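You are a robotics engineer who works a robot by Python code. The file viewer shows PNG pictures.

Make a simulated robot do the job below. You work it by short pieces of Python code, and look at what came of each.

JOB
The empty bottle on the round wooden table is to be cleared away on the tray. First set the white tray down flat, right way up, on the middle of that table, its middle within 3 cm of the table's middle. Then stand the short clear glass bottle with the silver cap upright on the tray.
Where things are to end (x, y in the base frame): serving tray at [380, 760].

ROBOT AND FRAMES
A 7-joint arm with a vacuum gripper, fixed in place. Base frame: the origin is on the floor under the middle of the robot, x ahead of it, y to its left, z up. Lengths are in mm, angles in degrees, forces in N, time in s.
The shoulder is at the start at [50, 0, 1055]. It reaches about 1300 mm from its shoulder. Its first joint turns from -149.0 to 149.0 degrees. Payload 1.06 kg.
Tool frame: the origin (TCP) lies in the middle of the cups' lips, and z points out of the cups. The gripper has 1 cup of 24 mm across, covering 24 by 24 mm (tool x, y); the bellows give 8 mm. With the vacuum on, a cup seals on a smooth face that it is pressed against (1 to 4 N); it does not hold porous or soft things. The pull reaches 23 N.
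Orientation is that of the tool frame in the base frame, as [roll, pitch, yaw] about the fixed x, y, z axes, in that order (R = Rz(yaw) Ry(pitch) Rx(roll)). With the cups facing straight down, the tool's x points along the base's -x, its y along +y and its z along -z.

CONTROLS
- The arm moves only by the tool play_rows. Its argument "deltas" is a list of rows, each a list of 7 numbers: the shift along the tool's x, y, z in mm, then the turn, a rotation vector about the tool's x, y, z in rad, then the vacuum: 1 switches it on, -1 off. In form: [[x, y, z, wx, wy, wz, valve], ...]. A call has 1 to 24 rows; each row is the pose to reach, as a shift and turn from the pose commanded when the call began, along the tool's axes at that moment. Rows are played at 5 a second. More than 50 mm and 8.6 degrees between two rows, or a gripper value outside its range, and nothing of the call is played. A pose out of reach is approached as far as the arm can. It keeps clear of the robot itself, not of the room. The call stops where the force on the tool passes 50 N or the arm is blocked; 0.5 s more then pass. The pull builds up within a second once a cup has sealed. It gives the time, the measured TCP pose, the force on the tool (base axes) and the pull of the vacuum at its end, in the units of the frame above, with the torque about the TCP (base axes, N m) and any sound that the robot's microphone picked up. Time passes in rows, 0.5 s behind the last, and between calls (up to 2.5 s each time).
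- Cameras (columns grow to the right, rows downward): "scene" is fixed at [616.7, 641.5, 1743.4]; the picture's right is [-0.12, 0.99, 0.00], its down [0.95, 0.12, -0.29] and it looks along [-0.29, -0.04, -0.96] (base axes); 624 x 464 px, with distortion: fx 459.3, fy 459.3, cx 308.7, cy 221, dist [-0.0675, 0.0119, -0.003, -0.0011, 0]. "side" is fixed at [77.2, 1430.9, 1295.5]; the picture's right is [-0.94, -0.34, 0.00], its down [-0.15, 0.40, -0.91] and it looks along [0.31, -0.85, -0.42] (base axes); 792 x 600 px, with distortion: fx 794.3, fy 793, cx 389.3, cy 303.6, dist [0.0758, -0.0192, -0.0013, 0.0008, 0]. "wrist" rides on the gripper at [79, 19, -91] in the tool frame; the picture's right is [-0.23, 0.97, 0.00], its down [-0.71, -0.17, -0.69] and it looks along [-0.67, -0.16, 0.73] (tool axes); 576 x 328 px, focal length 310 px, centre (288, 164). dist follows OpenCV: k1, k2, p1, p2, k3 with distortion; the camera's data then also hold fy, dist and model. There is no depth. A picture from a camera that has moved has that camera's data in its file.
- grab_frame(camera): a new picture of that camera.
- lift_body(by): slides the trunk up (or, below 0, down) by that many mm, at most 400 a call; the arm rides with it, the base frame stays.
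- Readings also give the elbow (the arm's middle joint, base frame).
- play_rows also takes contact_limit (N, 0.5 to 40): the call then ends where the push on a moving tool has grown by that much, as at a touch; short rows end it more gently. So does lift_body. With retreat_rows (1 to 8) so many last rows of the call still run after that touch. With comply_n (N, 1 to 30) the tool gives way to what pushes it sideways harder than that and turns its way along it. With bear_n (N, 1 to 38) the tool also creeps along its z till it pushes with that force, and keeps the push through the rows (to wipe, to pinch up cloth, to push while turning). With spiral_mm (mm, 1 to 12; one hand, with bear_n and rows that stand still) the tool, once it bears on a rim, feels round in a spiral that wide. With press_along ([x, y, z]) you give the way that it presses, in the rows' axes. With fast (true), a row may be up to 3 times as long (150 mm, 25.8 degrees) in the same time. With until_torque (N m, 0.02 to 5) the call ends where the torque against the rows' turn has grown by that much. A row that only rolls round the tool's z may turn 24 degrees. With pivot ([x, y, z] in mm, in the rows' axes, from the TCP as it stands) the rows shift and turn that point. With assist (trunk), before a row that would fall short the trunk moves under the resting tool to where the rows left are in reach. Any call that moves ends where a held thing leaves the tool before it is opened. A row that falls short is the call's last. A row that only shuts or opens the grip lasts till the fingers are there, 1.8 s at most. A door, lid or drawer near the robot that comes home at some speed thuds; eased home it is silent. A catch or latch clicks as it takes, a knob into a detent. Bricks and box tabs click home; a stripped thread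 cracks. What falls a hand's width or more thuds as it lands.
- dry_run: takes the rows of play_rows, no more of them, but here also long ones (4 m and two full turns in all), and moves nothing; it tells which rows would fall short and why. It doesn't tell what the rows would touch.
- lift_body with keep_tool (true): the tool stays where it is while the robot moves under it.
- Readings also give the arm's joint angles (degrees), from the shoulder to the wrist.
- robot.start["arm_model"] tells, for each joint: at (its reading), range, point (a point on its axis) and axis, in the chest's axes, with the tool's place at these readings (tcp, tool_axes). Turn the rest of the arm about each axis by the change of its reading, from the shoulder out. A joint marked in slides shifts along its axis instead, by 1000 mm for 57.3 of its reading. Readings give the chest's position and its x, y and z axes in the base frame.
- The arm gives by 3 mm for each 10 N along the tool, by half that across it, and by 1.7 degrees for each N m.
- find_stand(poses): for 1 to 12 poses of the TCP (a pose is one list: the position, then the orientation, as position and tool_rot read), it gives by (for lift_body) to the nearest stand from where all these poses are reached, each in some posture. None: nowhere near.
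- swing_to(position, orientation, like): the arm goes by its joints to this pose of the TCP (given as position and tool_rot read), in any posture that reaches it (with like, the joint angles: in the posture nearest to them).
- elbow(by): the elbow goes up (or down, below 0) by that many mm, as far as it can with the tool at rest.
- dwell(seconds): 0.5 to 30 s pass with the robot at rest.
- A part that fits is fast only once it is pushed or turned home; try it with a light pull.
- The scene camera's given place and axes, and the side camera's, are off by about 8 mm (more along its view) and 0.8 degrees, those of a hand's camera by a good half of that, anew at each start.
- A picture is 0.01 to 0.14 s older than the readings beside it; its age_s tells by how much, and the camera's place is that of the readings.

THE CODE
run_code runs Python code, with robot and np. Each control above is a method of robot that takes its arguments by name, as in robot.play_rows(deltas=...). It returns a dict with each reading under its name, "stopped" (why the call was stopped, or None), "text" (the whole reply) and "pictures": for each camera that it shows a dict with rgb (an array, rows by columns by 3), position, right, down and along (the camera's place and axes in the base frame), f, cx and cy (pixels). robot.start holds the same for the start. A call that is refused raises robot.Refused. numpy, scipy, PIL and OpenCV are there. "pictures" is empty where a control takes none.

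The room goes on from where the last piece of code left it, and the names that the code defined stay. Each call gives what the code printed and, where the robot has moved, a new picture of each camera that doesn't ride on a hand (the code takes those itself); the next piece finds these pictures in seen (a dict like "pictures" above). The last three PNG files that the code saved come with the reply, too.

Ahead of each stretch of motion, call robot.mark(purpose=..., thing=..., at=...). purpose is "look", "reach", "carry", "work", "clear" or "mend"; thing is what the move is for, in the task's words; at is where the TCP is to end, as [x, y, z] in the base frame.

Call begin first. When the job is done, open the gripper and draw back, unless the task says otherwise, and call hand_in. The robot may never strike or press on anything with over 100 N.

Request:
begin()

```text
The code runs in /workdir/runs/start0.
time_s: 0.0
position: [72.3, 752.2, 1045.4]
tool_rot: [180.0, 0.0, -180.0]
ft_force: [-0.2, -1.1, 0.4]
torque: [-0.03, -0.01, 0.0]
pull: 0.0
joint angles: [-88.2, 103.7, 9.2, 7.7, 0.0, -103.7, 88.2]
elbow: [68.2, 653.4, 1211.7]
trunk travel left (down, up): [-550.0, 160.0]
chest position: [0.1, -0.6, 1055.4]
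chest axes: [[1.0, 0.0004, 0.0], [-0.0004, 1.0, -0.0002], [0.0, 0.0002, 1.0]]
at 0 s; pictures: scene, side
```

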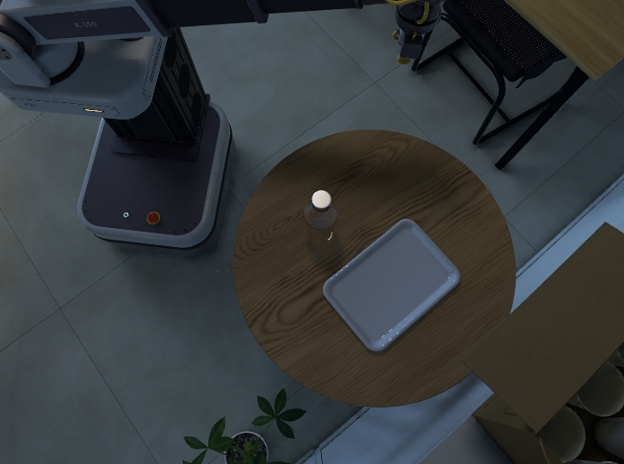

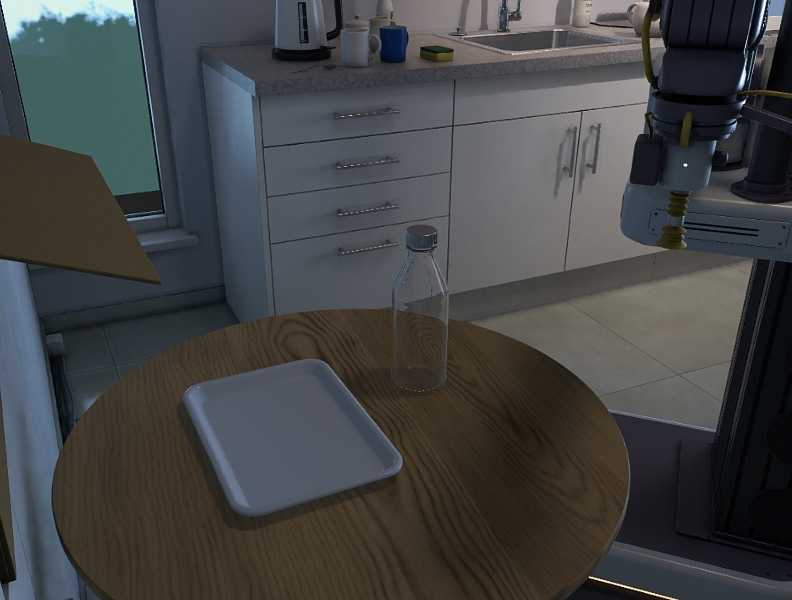

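```python
import cv2, json
from PIL import Image
s=robot.start
print(s.keys())
print(s['text'])
print(s['arm_model'])
for k,p in s['pictures'].items():
    print(k,{a:b for a,b in p.items() if a!='rgb'})
def up(img,box,z,name,gam=0.7):
    x0,y0,x1,y1=box
    c=img[y0:y1,x0:x1]
    c=(255*(c/255.)**gam).astype(np.uint8)
    c=cv2.resize(c,None,fx=z,fy=z,interpolation=cv2.INTER_CUBIC)
    Image.fromarray(c).save(name)
up(s['pictures']['scene']['rgb'],(220,110,540,420),3,'a.png')
up(s['pictures']['side']['rgb'],(160,200,480,540),3,'b.png')
w=robot.grab_frame(camera='wrist')
print(w.keys())
p=w['pictures']['wrist']
print({a:b for a,b in p.items() if a!='rgb'})
up(p['rgb'],(0,0,576,328),2,'c.png')
```

```text
dict_keys(['stopped', 'text', 'time_s', 'position', 'tool_rot', 'ft_force', 'torque', 'pull', 'joint angles', 'elbow', 'trunk travel left (down, up)', 'chest position', 'chest axes', 'pictures', 'arm_model'])
time_s: 0.0
position: [72.3, 752.2, 1045.4]
tool_rot: [180.0, 0.0, -180.0]
ft_force: [-0.2, -1.1, 0.4]
torque: [-0.03, -0.01, 0.0]
pull: 0.0
joint angles: [-88.2, 103.7, 9.2, 7.7, 0.0, -103.7, 88.2]
elbow: [68.2, 653.4, 1211.7]
trunk travel left (down, up): [-550.0, 160.0]
chest position: [0.1, -0.6, 1055.4]
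chest axes: [[1.0, 0.0004, 0.0], [-0.0004, 1.0, -0.0002], [0.0, 0.0002, 1.0]]
{'at': [-88.25, 103.67, 9.18, 7.66, 0.0, -103.67, 88.23], 'range': [[-147.0, 147.0], [38.0, 138.0], [0.0, 18.0], [0.0, 18.0], [-164.0, 164.0], [-115.0, 115.0], [-172.0, 172.0]], 'point': [[50.0, -0.2, -129.9], [50.0, -0.2, 0.1], [65.5, 505.0, 123.1], [70.0, 654.2, 159.5], [70.0, 654.2, 159.5], [73.0, 751.3, 183.1], [73.0, 751.3, 118.1]], 'axis': [[0.0, 0.0002, -1.0], [0.9995, -0.0306, 0.0], [0.0297, 0.9712, 0.2366], [0.0297, 0.9712, 0.2366], [0.0297, 0.9712, 0.2366], [0.9995, -0.0306, 0.0], [0.0, 0.0002, -1.0]], 'slides': [False, False, True, True, False, False, False], 'tcp': [73.0, 751.3, -9.9], 'tool_axes': [[-1.0, -0.0004, 0.0], [-0.0004, 1.0, 0.0002], [0.0, 0.0002, -1.0]]}
scene {'position': array([ 616.7,  641.5, 1743.4]), 'right': array([-0.123 ,  0.9924,  0.    ]), 'down': array([ 0.9496,  0.1177, -0.2906]), 'along': array([-0.2884, -0.0358, -0.9569]), 'f': 459.3, 'cx': 308.7, 'cy': 221.0, 'fy': 459.3, 'dist': array([-0.0675,  0.0119, -0.003 , -0.0011,  0.    ]), 'model': 'radial', 'age_s': 0.086}
wrist {'position': array([  -4.8,  770.3, 1135.7]), 'right': array([2.347e-01, 9.720e-01, 2.000e-04]), 'down': array([ 0.7078, -0.1711,  0.6854]), 'along': array([ 0.6663, -0.1606, -0.7282]), 'f': 310.0, 'cx': 288.0, 'cy': 164.0, 'age_s': 0.101}
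side {'position': array([  77.2, 1430.9, 1295.5]), 'right': array([-0.9391, -0.3437,  0.    ]), 'down': array([-0.146 ,  0.399 , -0.9052]), 'along': array([ 0.3112, -0.8501, -0.4249]), 'f': 794.3, 'cx': 389.3, 'cy': 303.6, 'fy': 793.0, 'dist': array([ 0.0758, -0.0192, -0.0013,  0.0008,  0.    ]), 'model': 'radial', 'age_s': 0.071}
dict_keys(['stopped', 'text', 'taken', 'pictures'])
{'position': array([  -4.8,  770.3, 1135.7]), 'right': array([2.347e-01, 9.720e-01, 2.000e-04]), 'down': array([ 0.7078, -0.1711,  0.6854]), 'along': array([ 0.6663, -0.1606, -0.7282]), 'f': 310.0, 'cx': 288.0, 'cy': 164.0, 'age_s': 0.101}
at 0 s; pictures: a.png, b.png, c.png
```

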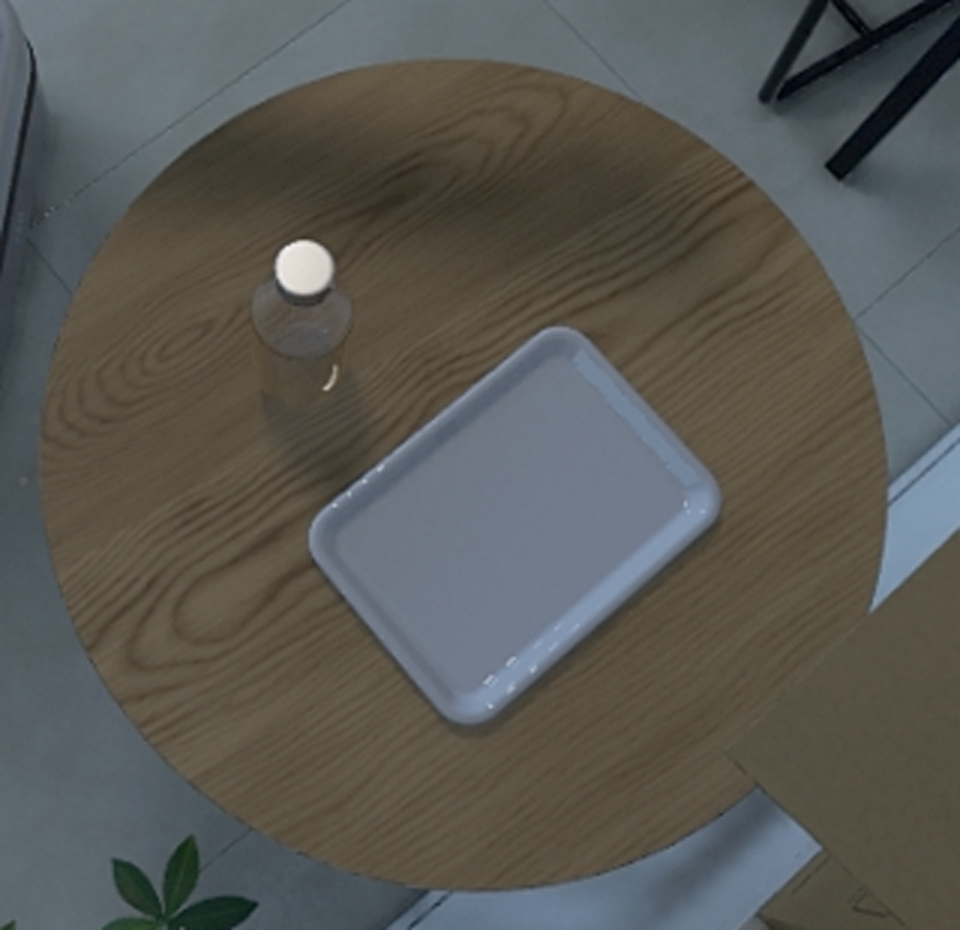

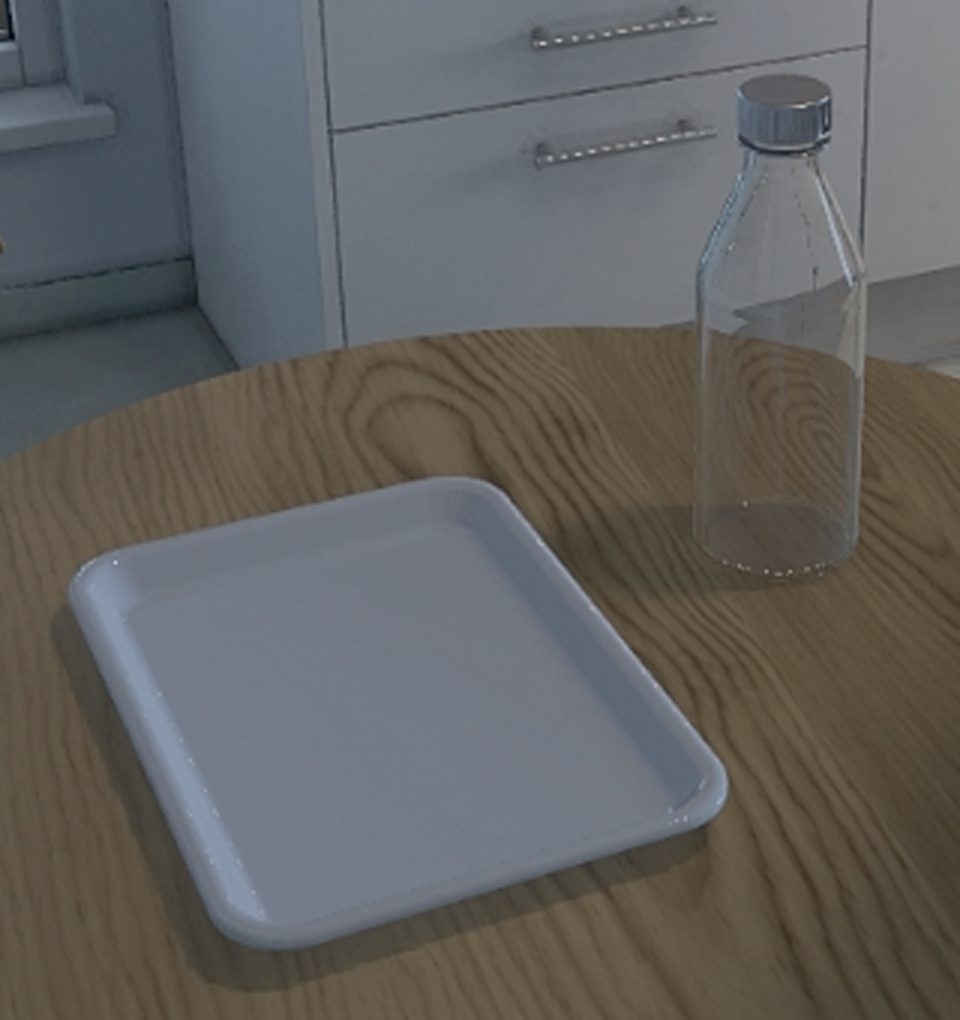

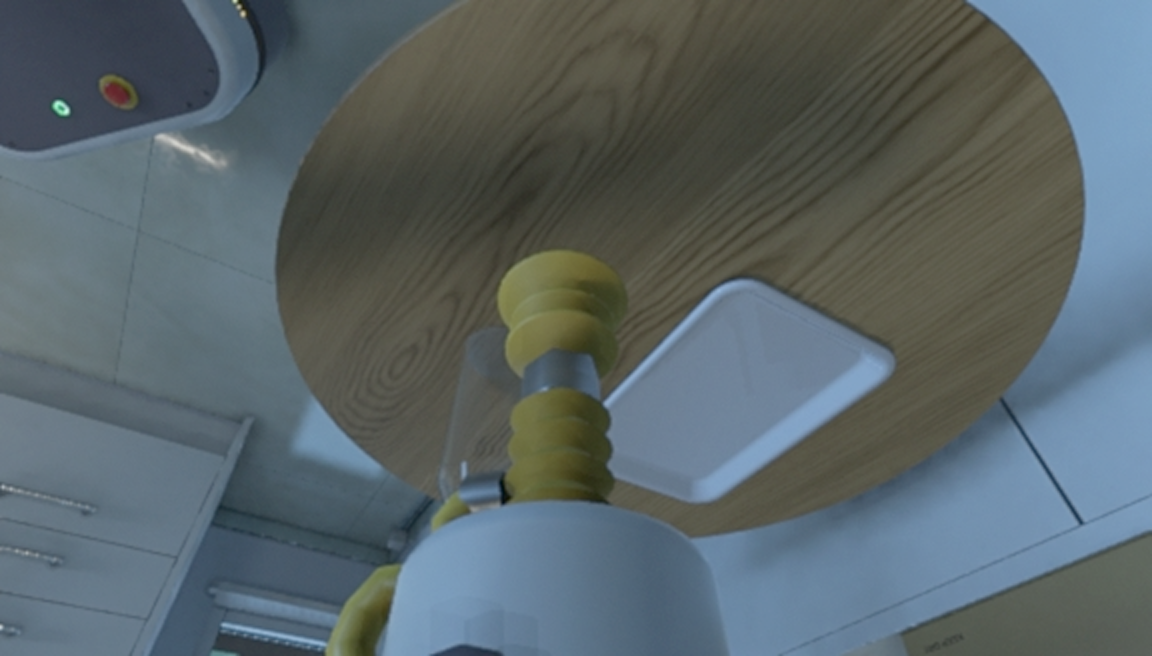

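```python
from scipy.optimize import least_squares
from scipy.spatial.transform import Rotation as Rot
from scipy.ndimage import map_coordinates, gaussian_filter
P0=dict(s['pictures']); P0['wrist']=p
def camR(c): return np.array([c['right'],c['down'],c['along']],float)
def proj(c,X):
    X=np.atleast_2d(np.array(X,float)); q=(X-c['position'])@camR(c).T
    x=q[:,0]/q[:,2]; y=q[:,1]/q[:,2]
    d=c.get('dist',np.zeros(5)); r2=x*x+y*y
    k=1+d[0]*r2+d[1]*r2**2+d[4]*r2**3
    xd=x*k+2*d[2]*x*y+d[3]*(r2+2*x*x); yd=y*k+d[2]*(r2+2*y*y)+2*d[3]*x*y
    return np.stack([c['f']*xd+c['cx'],c.get('fy',c['f'])*yd+c['cy']],1)
def ray(c,uv):
    uv=np.atleast_2d(np.array(uv,float))
    K=np.array([[c['f'],0,c['cx']],[0,c.get('fy',c['f']),c['cy']],[0,0,1]])
    n=cv2.undistortPoints(uv.reshape(-1,1,2),K,np.array(c.get('dist',np.zeros(5)),float)).reshape(-1,2)
    d=np.c_[n,np.ones(len(n))]@camR(c)
    return d/np.linalg.norm(d,axis=1,keepdims=True)
def onz(c,uv,z):
    d=ray(c,uv); t=(z-c['position'][2])/d[:,2]
    return c['position']+d*t[:,None]
def tri(obs):
    A=np.zeros((3,3));b=np.zeros(3)
    for c,uv in obs:
        d=ray(c,uv)[0]; M=np.eye(3)-np.outer(d,d); A+=M; b+=M@c['position']
    X=np.linalg.solve(A,b)
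    return X,[np.round(proj(c,X)[0]-uv,1) for c,uv in obs]
def cr(x,y,x0,y0,z): return np.array([x0+(x+.5)/z-.5,y0+(y+.5)/z-.5])
sc,sd,wr=P0['scene'],P0['side'],P0['wrist']
A=lambda x,y:cr(x,y,220,110,3); B=lambda x,y:cr(x,y,160,200,3); C=lambda x,y:cr(x,y,0,0,2)
print('cap',tri([(sc,A(304,267)),(sd,B(785,92))]))
print('base',tri([(sd,B(778,540)),(wr,C(495,350))]))
print('tray top',tri([(sc,A(560,330)),(sd,B(722,800)),(wr,C(742,281))]))
print('tray right',tri([(sc,A(718,500)),(sd,B(240,940)),(wr,C(892,360))]))
print('tray bottom',tri([(sc,A(470,722)),(sd,B(80,575)),(wr,C(700,500))]))
print('tray left',tri([(sc,A(312,540)),(sd,B(480,482))]))
ts=[A(*q) for q in [(40,470),(100,247),(230,115),(455,58),(640,100),(790,215),(888,500),(870,612),(750,793),(480,891),(300,855),(140,735)]]
td=[(52,490),(80,420),(160,352),(240,323),(340,308),(480,325),(560,365),(630,480),(600,562),(90,585)]
tw=[C(*q) for q in [(276,260),(310,150),(400,40),(1084,205),(1040,75),(1000,400),(850,500),(700,537),(330,410)]]
for z in (700,720,740,760):
  for c,t in ((sc,ts),(sd,td),(wr,tw)):
    X=onz(c,t,z)[:,:2]
    r=least_squares(lambda v:np.linalg.norm(X-v[:2],axis=1)-v[2],[380,760,300])
    print(z,r.x.round(1),r.fun.std().round(1))
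```

```text
cap (array([339.61195581, 626.9418178 , 987.81220755]), [array([-1.1, -3.5]), array([-5.5,  1.9])])
base (array([330.63028893, 621.12652165, 787.25127456]), [array([2.9, 4.6]), array([-0.3,  4.2])])
tray top (array([295.11035527, 814.56315477, 798.58406338]), [array([-0. , -3.6]), array([-3.9,  7.7]), array([-2.6,  5.1])])
tray right (array([409.03508277, 930.26503779, 797.5893785 ]), [array([-1.6, -2.3]), array([-1.1,  8.9]), array([0. , 5.4])])
tray bottom (array([577.85027881, 764.52942477, 799.49893221]), [array([-4.2, -3.4]), array([-3.3,  6.2]), array([2.3, 3.7])])
tray left (array([467.01514733, 649.64791125, 807.63195488]), [array([-2. , -4.8]), array([-8.5,  1.6])])
700 [368.5 766.7 331.3] 1.0
700 [434.1 619.9 362.6] 4.4
700 [458.1 751.  372.1] 2.1
720 [373.3 764.3 325. ] 0.9
720 [422.1 647.1 350.4] 4.3
720 [436.8 751.9 355. ] 2.0
740 [378.1 761.9 318.6] 0.9
740 [410.1 674.4 338.3] 4.1
740 [415.6 752.8 337.9] 1.9
760 [382.8 759.5 312.3] 0.9
760 [398.2 701.6 326.1] 4.0
760 [394.3 753.7 320.9] 1.8
at 0 s; pictures: none, as the robot has not moved
```

```python
def rect(c,z,x0=50,x1=720,y0=430,y1=1100,res=1.0):
    xs=np.arange(x0,x1,res); ys=np.arange(y0,y1,res)
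    XX,YY=np.meshgrid(xs,ys,indexing='ij')
    uv=proj(c,np.stack([XX.ravel(),YY.ravel(),np.full(XX.size,z)],1)).astype(np.float32)
    return cv2.remap(c['rgb'],uv[:,0].reshape(XX.shape),uv[:,1].reshape(XX.shape),cv2.INTER_CUBIC)
im=np.hstack([rect(c,778) for c in (sc,sd,wr)])
Image.fromarray((255*(im/255.)**.6).astype(np.uint8)).save('a.png')
up(sc['rgb'],(370,0,460,80),10,'b.png',.6)
up(sd['rgb'],(620,130,740,270),7,'c.png',.6)
T=np.array(s['position'])
print(proj(sc,T),proj(sd,T),proj(wr,T))
```

```text
[[406.53509086  53.99865469]] [[669.29976397 252.134883  ]] [[289.25025232 153.09291661]]
at 0 s; pictures: b.png, c.png
```

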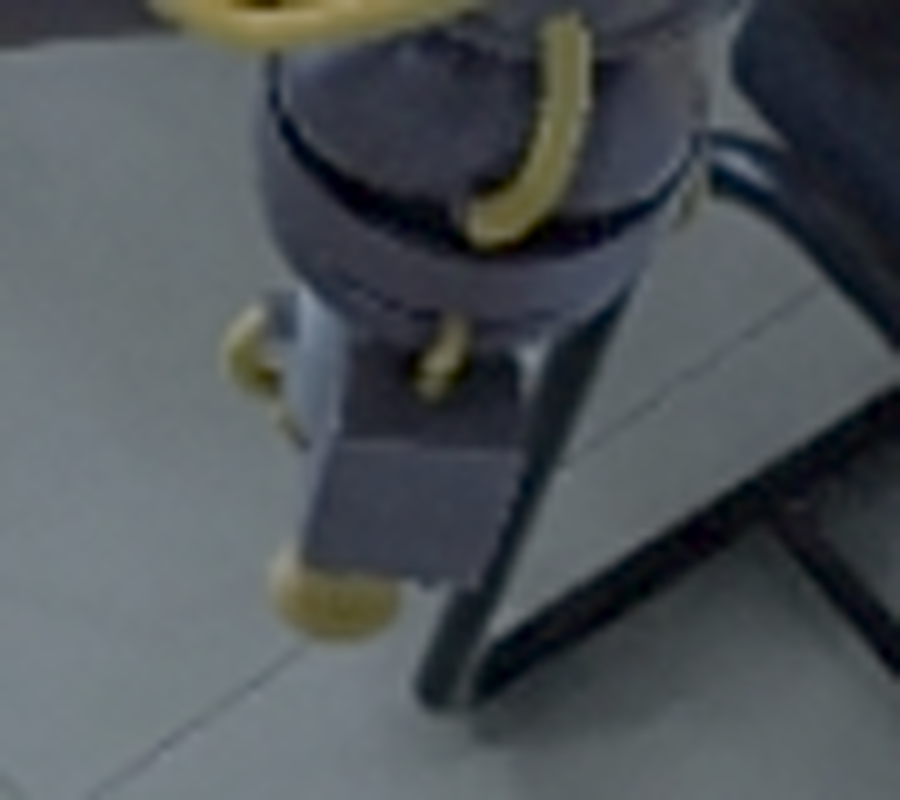

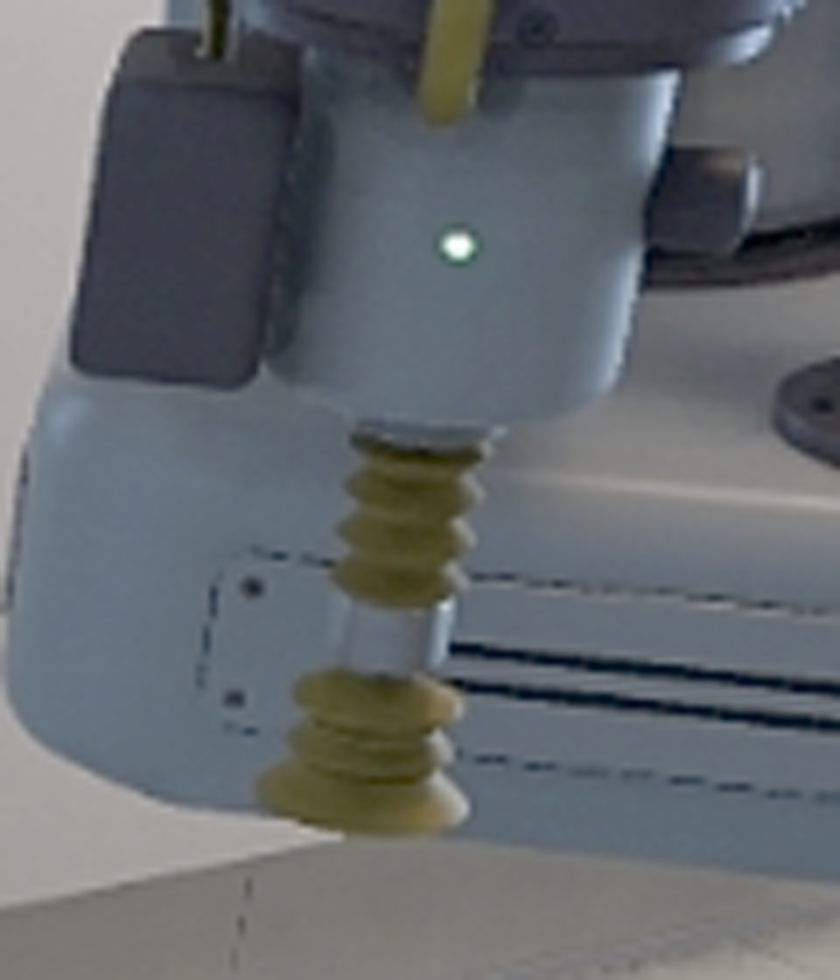

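```python
Image.fromarray((255*(im/255.)**.6).astype(np.uint8)).save('d.png')
```

```text
at 0 s; pictures: none, as the robot has not moved
```

View /workdir/runs/start0/d.png

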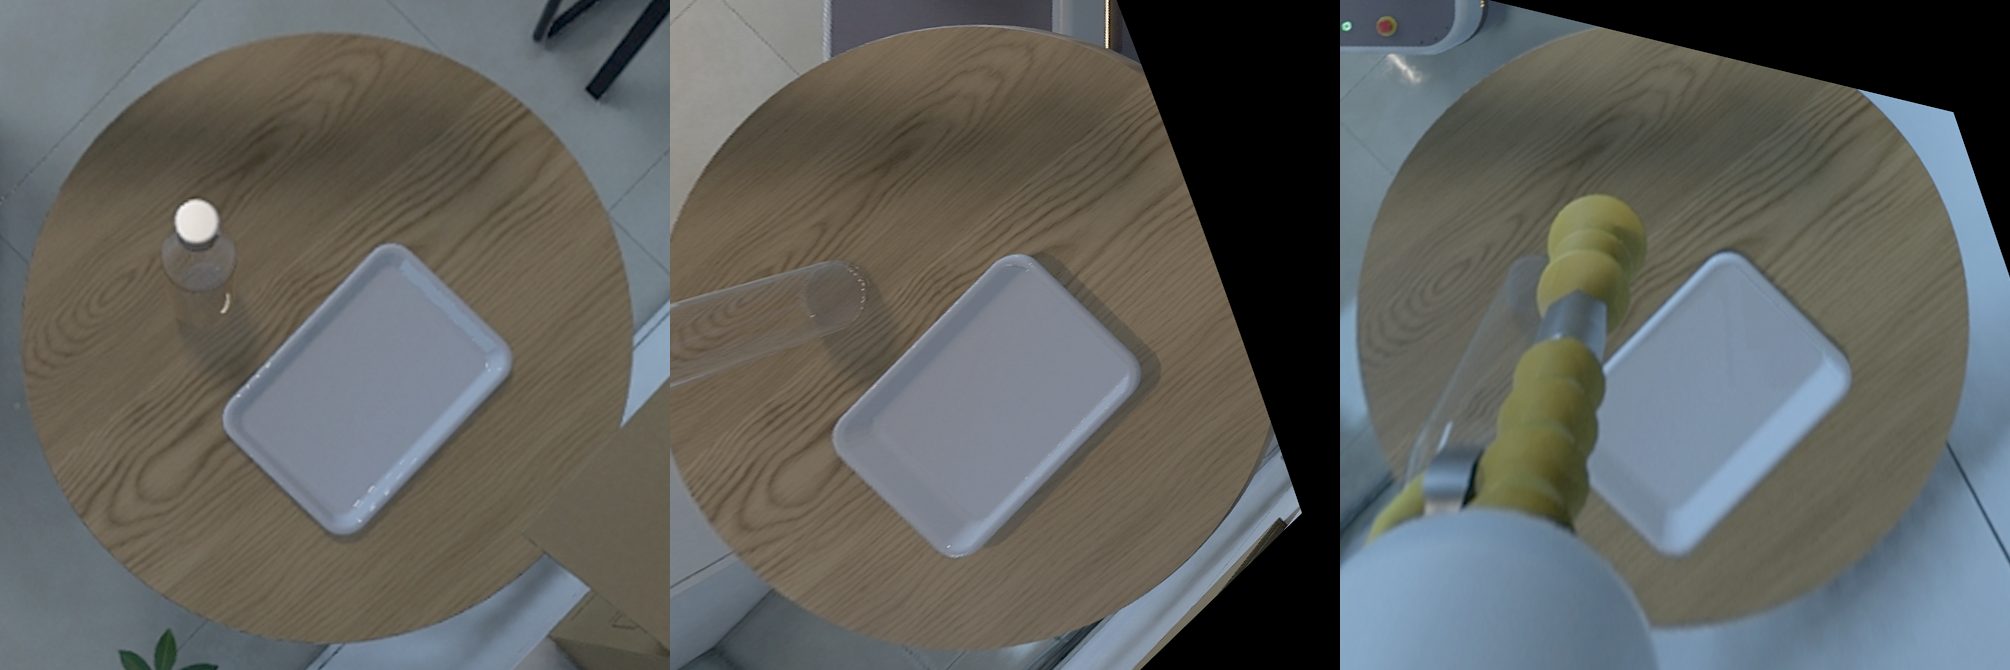

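```python
def adj(c,v):
    c2=dict(c); R=camR(c)
    U,_,Vt=np.linalg.svd(R); R=U@Vt
    R2=Rot.from_rotvec(np.radians(v[3:6])).as_matrix()@R
    c2['position']=np.array(c['position'])+np.array(v[:3])@R
    c2['right'],c2['down'],c2['along']=R2
    return c2
def hp(img):
    g=img.astype(np.float32).mean(2); g=np.log(g+5)
    return gaussian_filter(g,1.2)-gaussian_filter(g,6)
def woodmask(img):
    f=img.astype(float); 
    m=(f[...,0]>f[...,2]*1.08)&(f.sum(2)>30)
    return m
def match(c1,c2,z,excl,sr=45,hw=26,step=30,thr=.6):
    r1=rect(c1,z); r2=rect(c2,z); h1=hp(r1); h2=hp(r2); out=[]
    for i in range(hw+sr,670-hw-sr,step):
        for j in range(hw+sr,670-hw-sr,step):
            X=np.array([50+i,430+j,z],float)
            if np.hypot(X[0]-385,X[1]-758)>300-hw*1.4: continue
            if excl(X): continue
            t=h1[i-hw:i+hw+1,j-hw:j+hw+1]; 
            m=cv2.matchTemplate(h2[i-hw-sr:i+hw+sr+1,j-hw-sr:j+hw+sr+1],t,cv2.TM_CCOEFF_NORMED)
            a,b=np.unravel_index(m.argmax(),m.shape)
            if m[a,b]<thr or min(a,b)==0 or max(a,b)==2*sr: continue
            da=.5*(m[a-1,b]-m[a+1,b])/(m[a-1,b]-2*m[a,b]+m[a+1,b]); db=.5*(m[a,b-1]-m[a,b+1])/(m[a,b-1]-2*m[a,b]+m[a,b+1])
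            Y=X+[a-sr+da,b-sr+db,0]
            out.append((proj(c1,X)[0],proj(c2,Y)[0],m[a,b]))
    return out
def excl(X):
    d=X[:2]-np.array([438,797]); u=np.array([-.707,.707]); v=np.array([.707,.707])
    if abs(d@u)<135+35 and abs(d@v)<95+35: return True
    if abs(X[1]-630)<65 and 220<X[0]<400: return True
    return False
def edgepts(c,cen,R,z,w=6):
    g=c['rgb'].astype(float); f=gaussian_filter(np.log(g[...,2]+3)-np.log(g[...,0]+3),0.7); out=[]
    H,W=f.shape
    for a in np.radians(np.arange(0,360,4)):
        e=np.array([np.cos(a),np.sin(a),0]); X=np.array([*cen,z])+R*e
        p0=proj(c,X)[0]; tg=proj(c,X+np.array([-e[1],e[0],0]))[0]-p0; n=np.array([tg[1],-tg[0]]); n/=np.linalg.norm(n)
        if n@(proj(c,X+e)[0]-p0)<0:n=-n
        if not(8<p0[0]<W-8 and 8<p0[1]<H-8): continue
        t=np.arange(-w,w+.01,.25); q=p0+t[:,None]*n
        v=map_coordinates(f,[q[:,1],q[:,0]],order=1); gr=np.gradient(v); k=gr.argmax()
        if v[-1]-v[0]>.2 and 3<k<len(t)-4 and v[0]<-.15:
            mid=(v[max(k-8,0)]+v[min(k+8,len(t)-1)])/2
            kk=slice(max(k-8,0),k+9); out.append(p0+np.interp(mid,np.maximum.accumulate(v[kk]),t[kk])*n)
    return np.array(out)
cup=[np.array([403.0,58.7]),np.array([671.4,243.6]),np.array([281,149.])]
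cams0=[sc,sd,wr]
E=[np.array(ts),np.array(td[:8]),np.array(tw)]
M={(0,1):match(sc,sd,785,excl),(0,2):match(sc,wr,785,excl)}
print({k:len(v) for k,v in M.items()})
sig=np.array([[6,6,9,.6,.6,.6]]*2+[[3.5,3.5,5,.35,.35,.35]])
def res(v):
    cs=[adj(c,v[6*i:6*i+6]) for i,c in enumerate(cams0)]; z,cx,cy,R=v[18:22]
    r=[v[:18]/sig.ravel()]
    for i,c in enumerate(cs):
        r.append((proj(c,T)[0]-cup[i])/(.7 if i<2 else 1.5))
        X=onz(c,E[i],z); r.append((np.hypot(X[:,0]-cx,X[:,1]-cy)-R)/2.5)
    for (a,b),m in M.items():
        r.append(((onz(cs[a],[q[0] for q in m],z)-onz(cs[b],[q[1] for q in m],z))[:,:2]/2).ravel())
    r.append((tri([(cs[0],A(304,267)),(cs[1],B(785,92))])[0]*0)[:0])
    X=tri([(cs[0],A(304,267)),(cs[1],B(785,92))])[0]
    r.append((proj(cs[0],X)[0]-A(304,267))/.5); r.append((proj(cs[1],X)[0]-B(785,92))/.5)
    return np.concatenate(r)
v=np.r_[np.zeros(18),785,385,758,305]
for it in range(3):
    r=least_squares(res,v,loss='soft_l1',f_scale=1.5); v=r.x
    cs=[adj(c,v[6*i:6*i+6]) for i,c in enumerate(cams0)]
    print(v[:18].reshape(3,6).round(2),v[18:].round(1),np.median(abs(r.fun)))
    M={(0,1):match(cs[0],cs[1],v[18],excl,sr=6,hw=20,step=24),(0,2):match(cs[0],cs[2],v[18],excl,sr=6,hw=20,step=24),(1,2):match(cs[1],cs[2],v[18],excl,sr=6,hw=20,step=24)}
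    E=[edgepts(c,v[19:21],v[21],v[18]) for c in cs]
    print({k:len(m) for k,m in M.items()},[len(e) for e in E])
cov=np.linalg.inv(r.jac.T@r.jac); print(np.sqrt(np.diag(cov))[18:])
print('cap',tri([(cs[0],A(304,267)),(cs[1],B(785,92))]))
im=np.hstack([rect(c,v[18]) for c in cs])
Image.fromarray((255*(im/255.)**.6).astype(np.uint8)).save('d.png')
```

```text
{(0, 1): 101, (0, 2): 81}
[[ 7.77 -6.4  12.84 -0.47  0.16 -0.66]
 [-0.59 -1.82  4.13  0.76 -0.07  0.09]
 [ 2.63  0.76  3.39  0.36 -0.2  -0.04]] [787.1 374.3 756.8 300.3] 0.2884310192746966
{(0, 1): 178, (0, 2): 136, (1, 2): 105} [83, 68, 49]
[[ 6.6  -5.1   7.5  -0.43  0.14 -0.61]
 [-2.15 -2.4  -0.03  0.8  -0.06  0.05]
 [ 2.51  0.34  2.58  0.44 -0.28 -0.  ]] [785.8 376.6 756.5 300.9] 0.14782726174891536
{(0, 1): 177, (0, 2): 137, (1, 2): 105} [83, 66, 49]
[[ 5.84 -4.79  6.26 -0.41  0.13 -0.59]
 [-1.95 -2.55 -1.03  0.8  -0.02  0.05]
 [ 2.67  0.18  2.66  0.47 -0.25  0.  ]] [785.3 377.3 756.3 301.4] 0.0780684693531839
{(0, 1): 177, (0, 2): 135, (1, 2): 106} [83, 66, 49]
[2.215747   2.51036044 1.5170634  2.41245489]
cap (array([332.95880058, 632.58179207, 982.28994251]), [array([0. , 0.1]), array([ 0.1, -0. ])])
at 0 s; pictures: none, as the robot has not moved
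```

```python
zt=v[18]; cal=v.copy()
def rr(t,n=120):
    cx,cy,yaw,a,b,rc,z=t; pts=[];nr=[]
    for k,(sx,sy) in enumerate([(1,1),(-1,1),(-1,-1),(1,-1)]):
        c=np.array([sx*(a-rc),sy*(b-rc)])
        for an in np.radians(90*k+np.linspace(0,90,6)):
            e=np.array([np.cos(an),np.sin(an)]); pts.append(c+rc*e); nr.append(e)
        sx2,sy2=[(-1,1),(-1,-1),(1,-1),(1,1)][k]; c2=np.array([sx2*(a-rc),sy2*(b-rc)])
        for f in np.linspace(0,1,14)[1:-1]: pts.append(c+(c2-c)*f+rc*e); nr.append(e)
    Rm=Rot.from_euler('z',yaw,degrees=True).as_matrix()[:2,:2]
    P=np.array(pts)@Rm.T+[cx,cy]; N=np.array(nr)@Rm.T
    return np.c_[P,np.full(len(P),z)],np.c_[N,np.zeros(len(N))]
def sdrr(t,X):
    cx,cy,yaw,a,b,rc,z=t; Rm=Rot.from_euler('z',yaw,degrees=True).as_matrix()[:2,:2]
    q=np.abs((X[:,:2]-[cx,cy])@Rm)-[a-rc,b-rc]
    return np.linalg.norm(np.maximum(q,0),axis=1)+np.minimum(q.max(1),0)-rc
def trayedges(c,t,w=5):
    g=c['rgb'].astype(float); f=gaussian_filter(g[...,2]-0.8*g[...,0],0.6); out=[]; H,W=f.shape
    for X,e in zip(*rr(t)):
        p0=proj(c,X)[0]; tg=proj(c,X+np.array([-e[1],e[0],0]))[0]-p0; n=np.array([tg[1],-tg[0]]); n/=np.linalg.norm(n)
        if n@(proj(c,X+e)[0]-p0)<0:n=-n
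        if not(8<p0[0]<W-8 and 8<p0[1]<H-8): continue
        tt=np.arange(-w,w+.01,.25); q=p0+tt[:,None]*n
        vv=map_coordinates(f,[q[:,1],q[:,0]],order=1); gr=np.gradient(vv); k=gr.argmin()
        if vv[0]-vv[-1]>12 and 2<k<len(tt)-3 and -25<vv[-1]<3: out.append(p0+tt[k]*n)
    return np.array(out)
def fittray(cl,t,fixed=False,ws=(10,5,3)):
    t=np.array(t,float)
    for w in ws:
        EE=[trayedges(c,t,w) for c in cl]
        def f(u):
            tt=np.r_[u,t[3:]] if fixed else u
            return np.concatenate([sdrr(tt,onz(c,e,tt[6])) for c,e in zip(cl,EE) if len(e)])
        r=least_squares(f,t[:3] if fixed else t,loss='soft_l1'); t=np.r_[r.x,t[3:]] if fixed else r.x
    print([len(e) for e in EE],t.round(1),np.median(abs(r.fun)).round(2)); return t
tray=fittray(cs,[434,793,-46,130,92,22,800])
def draw(c,polys,box,z,name=None,gam=.65):
    x0,y0,x1,y1=box; im=(255*(c['rgb'][y0:y1,x0:x1]/255.)**gam).astype(np.uint8)
    im=cv2.resize(im,None,fx=z,fy=z,interpolation=cv2.INTER_CUBIC)
    for P in polys:
        q=(proj(c,P)-[x0,y0]+.5)*z-.5
        for a in q: cv2.circle(im,tuple(int(round(x)) for x in a),1,(255,0,0),-1)
    if name: Image.fromarray(im).save(name)
    return im
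def circ(x,y,z,r,n=36):
    a=np.linspace(0,2*np.pi,n,endpoint=False); return np.c_[x+r*np.cos(a),y+r*np.sin(a),np.full(n,z)]
capX=tri([(cs[0],A(304,267)),(cs[1],B(785,92))])[0]
polys=[rr(tray)[0],circ(*capX,17),circ(*capX[:2],zt,32),circ(*capX[:2],zt+125,32)]
draw(cs[0],polys,(290,175,480,365),5,'a.png');draw(cs[1],polys,(160,200,480,540),3,'b.png');draw(cs[2],polys,(180,100,480,290),4,'c.png');
```

```text
[72, 72, 50] [432.1 793.4 -44.4 127.1  89.4  28.1 800.8] 0.49
at 0 s; pictures: a.png, b.png, c.png
```

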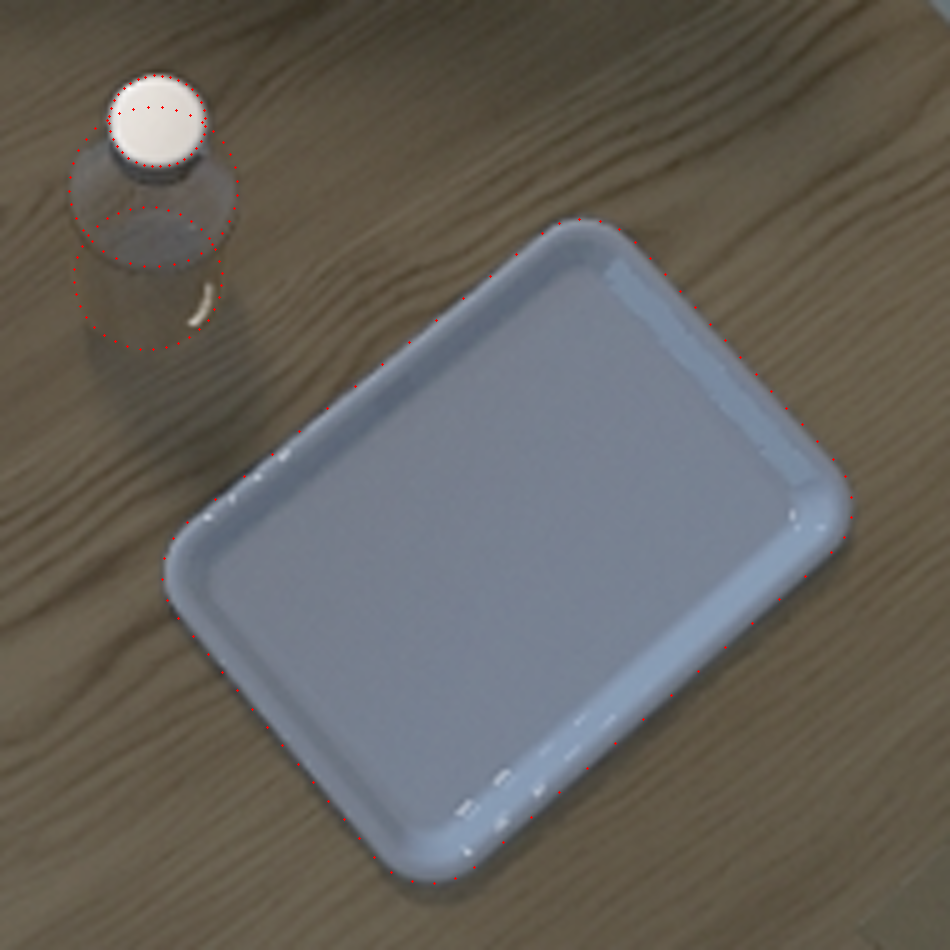

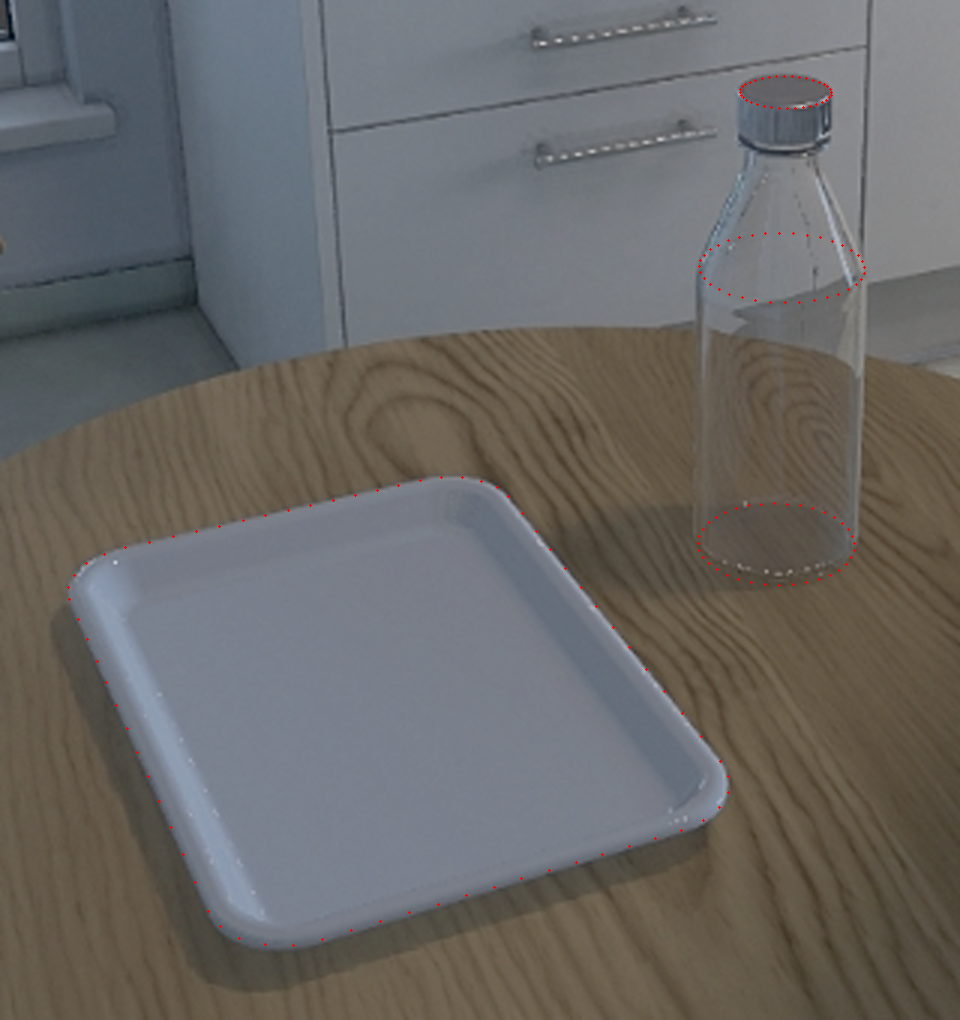

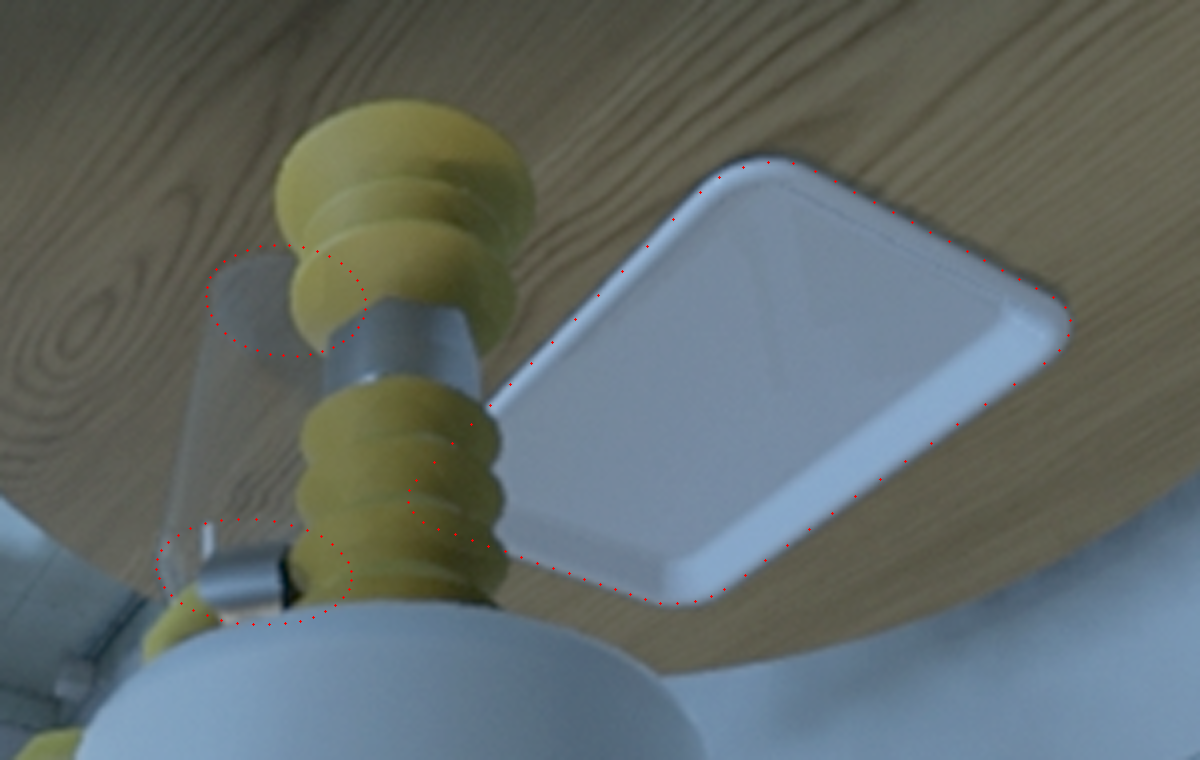

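```python
sh=np.array([50,-.6,1055.4]); wp=np.array([72.3,752.2,1045.4+193]); u=(wp-sh)/np.linalg.norm(wp-sh)
line=np.array([wp-u*d for d in range(0,700,10)])
print(proj(cs[0],line[::5]).round(1))
for uv in [(380,3),(365,5),(345,8),(300,10),(275,12),(265,21),(220,24),(175,27)]:
    d=ray(cs[0],uv)[0]; n=np.cross(d,u); n/=np.linalg.norm(n)
    dist=(cs[0]['position']-wp)@n
    ab=np.linalg.lstsq(np.c_[d,u],wp-cs[0]['position'],rcond=None)[0]
    print(uv,round(dist,1),ab.round(0),n.round(2))
draw(cs[0],[line],(130,0,480,90),4,'a.png',.5)
draw(cs[1],[line],(600,0,792,280),4,'b.png',.5);
```

```text
[[428.6 -28.2]
 [392.9 -25.7]
 [358.4 -23.2]
 [325.2 -20.6]
 [293.2 -18. ]
 [262.4 -15.3]
 [232.9 -12.6]
 [204.6 -10. ]
 [177.4  -7.3]
 [151.3  -4.7]
 [126.3  -2. ]
 [102.3   0.5]
 [ 79.3   3.1]
 [ 57.3   5.5]]
(380, 3) 37.1 [747.  69.] [ 0.72  0.14 -0.67]
(365, 5) 38.6 [750.  91.] [ 0.73  0.14 -0.67]
(345, 8) 41.1 [756. 121.] [ 0.73  0.14 -0.67]
(300, 10) 39.9 [773. 192.] [ 0.73  0.14 -0.67]
(275, 12) 40.4 [786. 233.] [ 0.73  0.14 -0.67]
(265, 21) 52.6 [791. 251.] [ 0.74  0.14 -0.66]
(220, 24) 52.5 [823. 330.] [ 0.74  0.14 -0.66]
(175, 27) 52.1 [863. 414.] [ 0.74  0.14 -0.66]
at 0 s; pictures: a.png, b.png
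```

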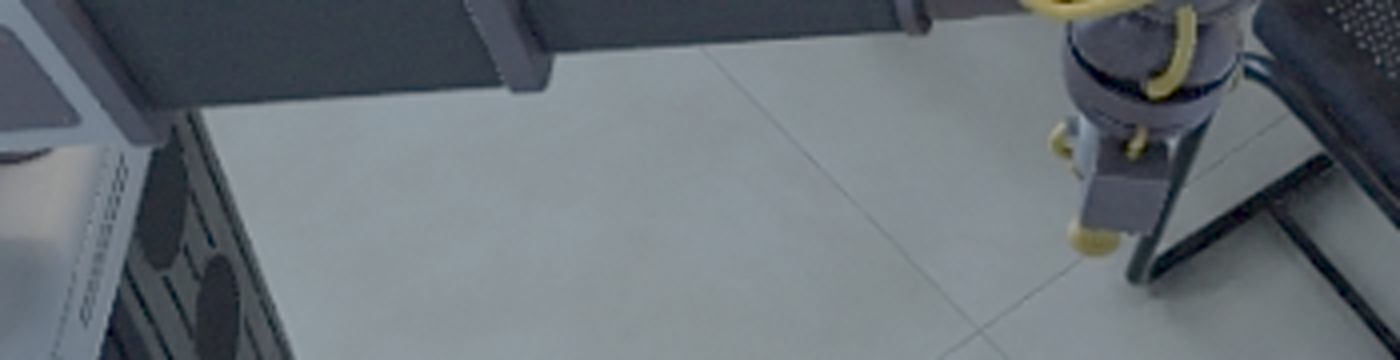

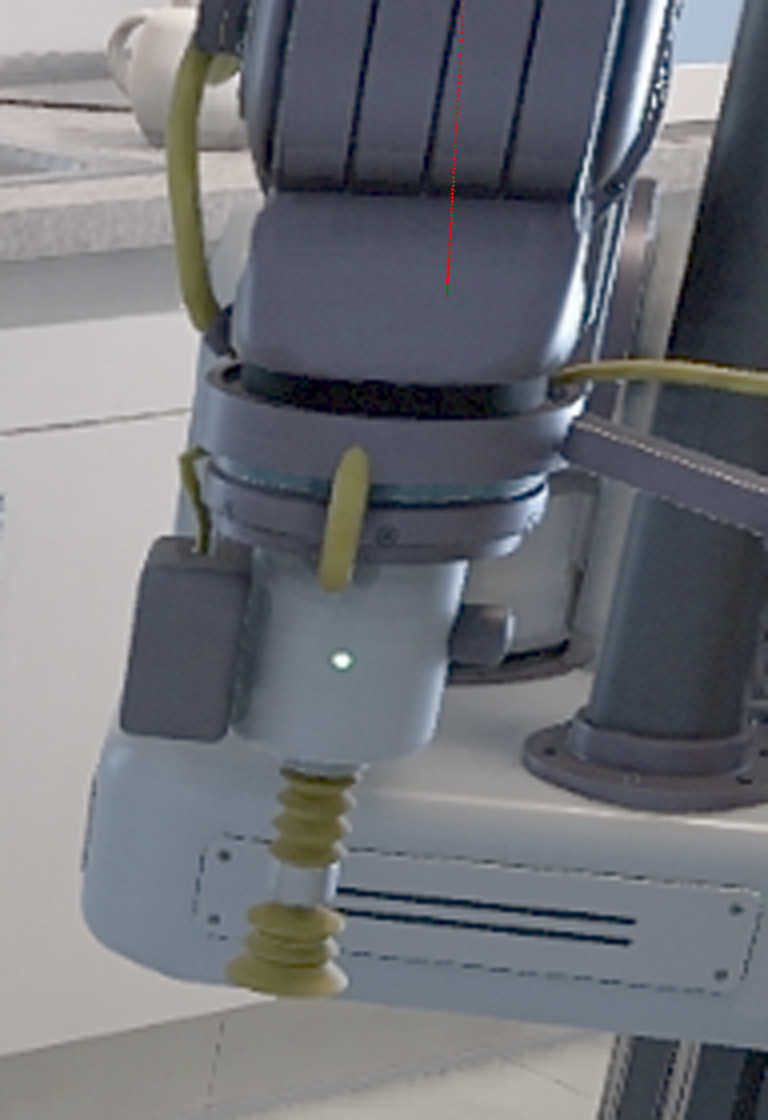

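```python
print('flap corner',tri([(cs[0],np.array([467,365.])),(cs[1],np.array([161,284.]))]))
Rt=Rot.from_euler('xyz',s['tool_rot'],degrees=True).as_matrix()
cmd=np.array(s['position'],float); last=s
def rows(P,valve):
    P=np.atleast_2d(P); vs=valve if hasattr(valve,'__len__') else [valve]*len(P)
    return [[*map(float,(q-cmd)@Rt),0,0,0,int(w)] for q,w in zip(P,vs)]
def play(P,valve,**k):
    global cmd,last
    r=robot.play_rows(deltas=rows(P,valve),**k); last=r
    cmd=np.array(r['position'],float) if r['stopped'] else np.array(np.atleast_2d(P)[-1],float)
    print(r['text']); return r
def path(ctrl,vmax=42,n=None):
    # Bezier from the commanded pose, eased in and out along its length
    from math import comb
    Q=np.array([cmd,*ctrl],float); m=len(Q)-1; t=np.linspace(0,1,400)[:,None]
    Cv=sum(comb(m,i)*t**i*(1-t)**(m-i)*Q[i] for i in range(m+1))
    L=np.r_[0,np.cumsum(np.linalg.norm(np.diff(Cv,axis=0),axis=1))]
    n=n or max(3,int(np.ceil(L[-1]*1.5/vmax))); f=np.arange(1,n+1)/n; f=3*f**2-2*f**3
    return np.stack([np.interp(f*L[-1],L,Cv[:,k]) for k in range(3)],1)
def cams():
    out=[]
    for i,nm in enumerate(['scene','side','wrist']):
        out.append(adj(robot.grab_frame(camera=nm)['pictures'][nm],cal[6*i:6*i+6]))
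    return out
P=path([[280,657,1045],[capX[0],capX[1],1035],[capX[0],capX[1],1002]])
print(P.round(0)); print(robot.dry_run(deltas=rows(P,-1))['text'])
robot.mark(purpose='reach',thing='glass bottle (to move it out of the way of the tray and the arm)',at=[333,633,982])
play(P,-1)
c1=cams(); T1=np.array(last['position'])
polys=[circ(*capX,17),circ(*T1,12)]
draw(c1[1],polys,(370,160,470,270),9,'a.png');draw(c1[2],polys,(200,60,380,240),5,'b.png');
```

```text
flap corner (array([556.30047628, 870.93670754, 984.59230183]), [array([-13.3, -21.1]), array([-41.7,  -1.9])])
[[  79.  749. 1045.]
 [  96.  741. 1045.]
 [ 122.  729. 1045.]
 [ 155.  714. 1045.]
 [ 191.  698. 1043.]
 [ 228.  681. 1042.]
 [ 264.  664. 1038.]
 [ 296.  650. 1033.]
 [ 321.  638. 1023.]
 [ 332.  633. 1009.]
 [ 333.  633. 1002.]]
every row is in reach
time_s: 2.6
position: [331.9, 631.5, 1000.2]
tool_rot: [180.0, 0.0, -179.9]
ft_force: [-0.2, 0.8, 0.8]
torque: [-0.02, -0.03, -0.02]
pull: 0.0
joint angles: [-65.9, 101.4, 7.2, 5.8, 0.0, -101.4, 65.8]
elbow: [293.6, 541.4, 1176.3]
joints allow a turn about the tool's z of: [100.0, -230.0]
trunk travel left (down, up): [-550.0, 160.0]
chest position: [0.1, -0.6, 1055.4]
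chest axes: [[1.0, 0.0, 0.0], [0.0, 1.0, -0.0002], [0.0, 0.0002, 1.0]]
at 3 s; pictures: scene, side, a.png, b.png
```

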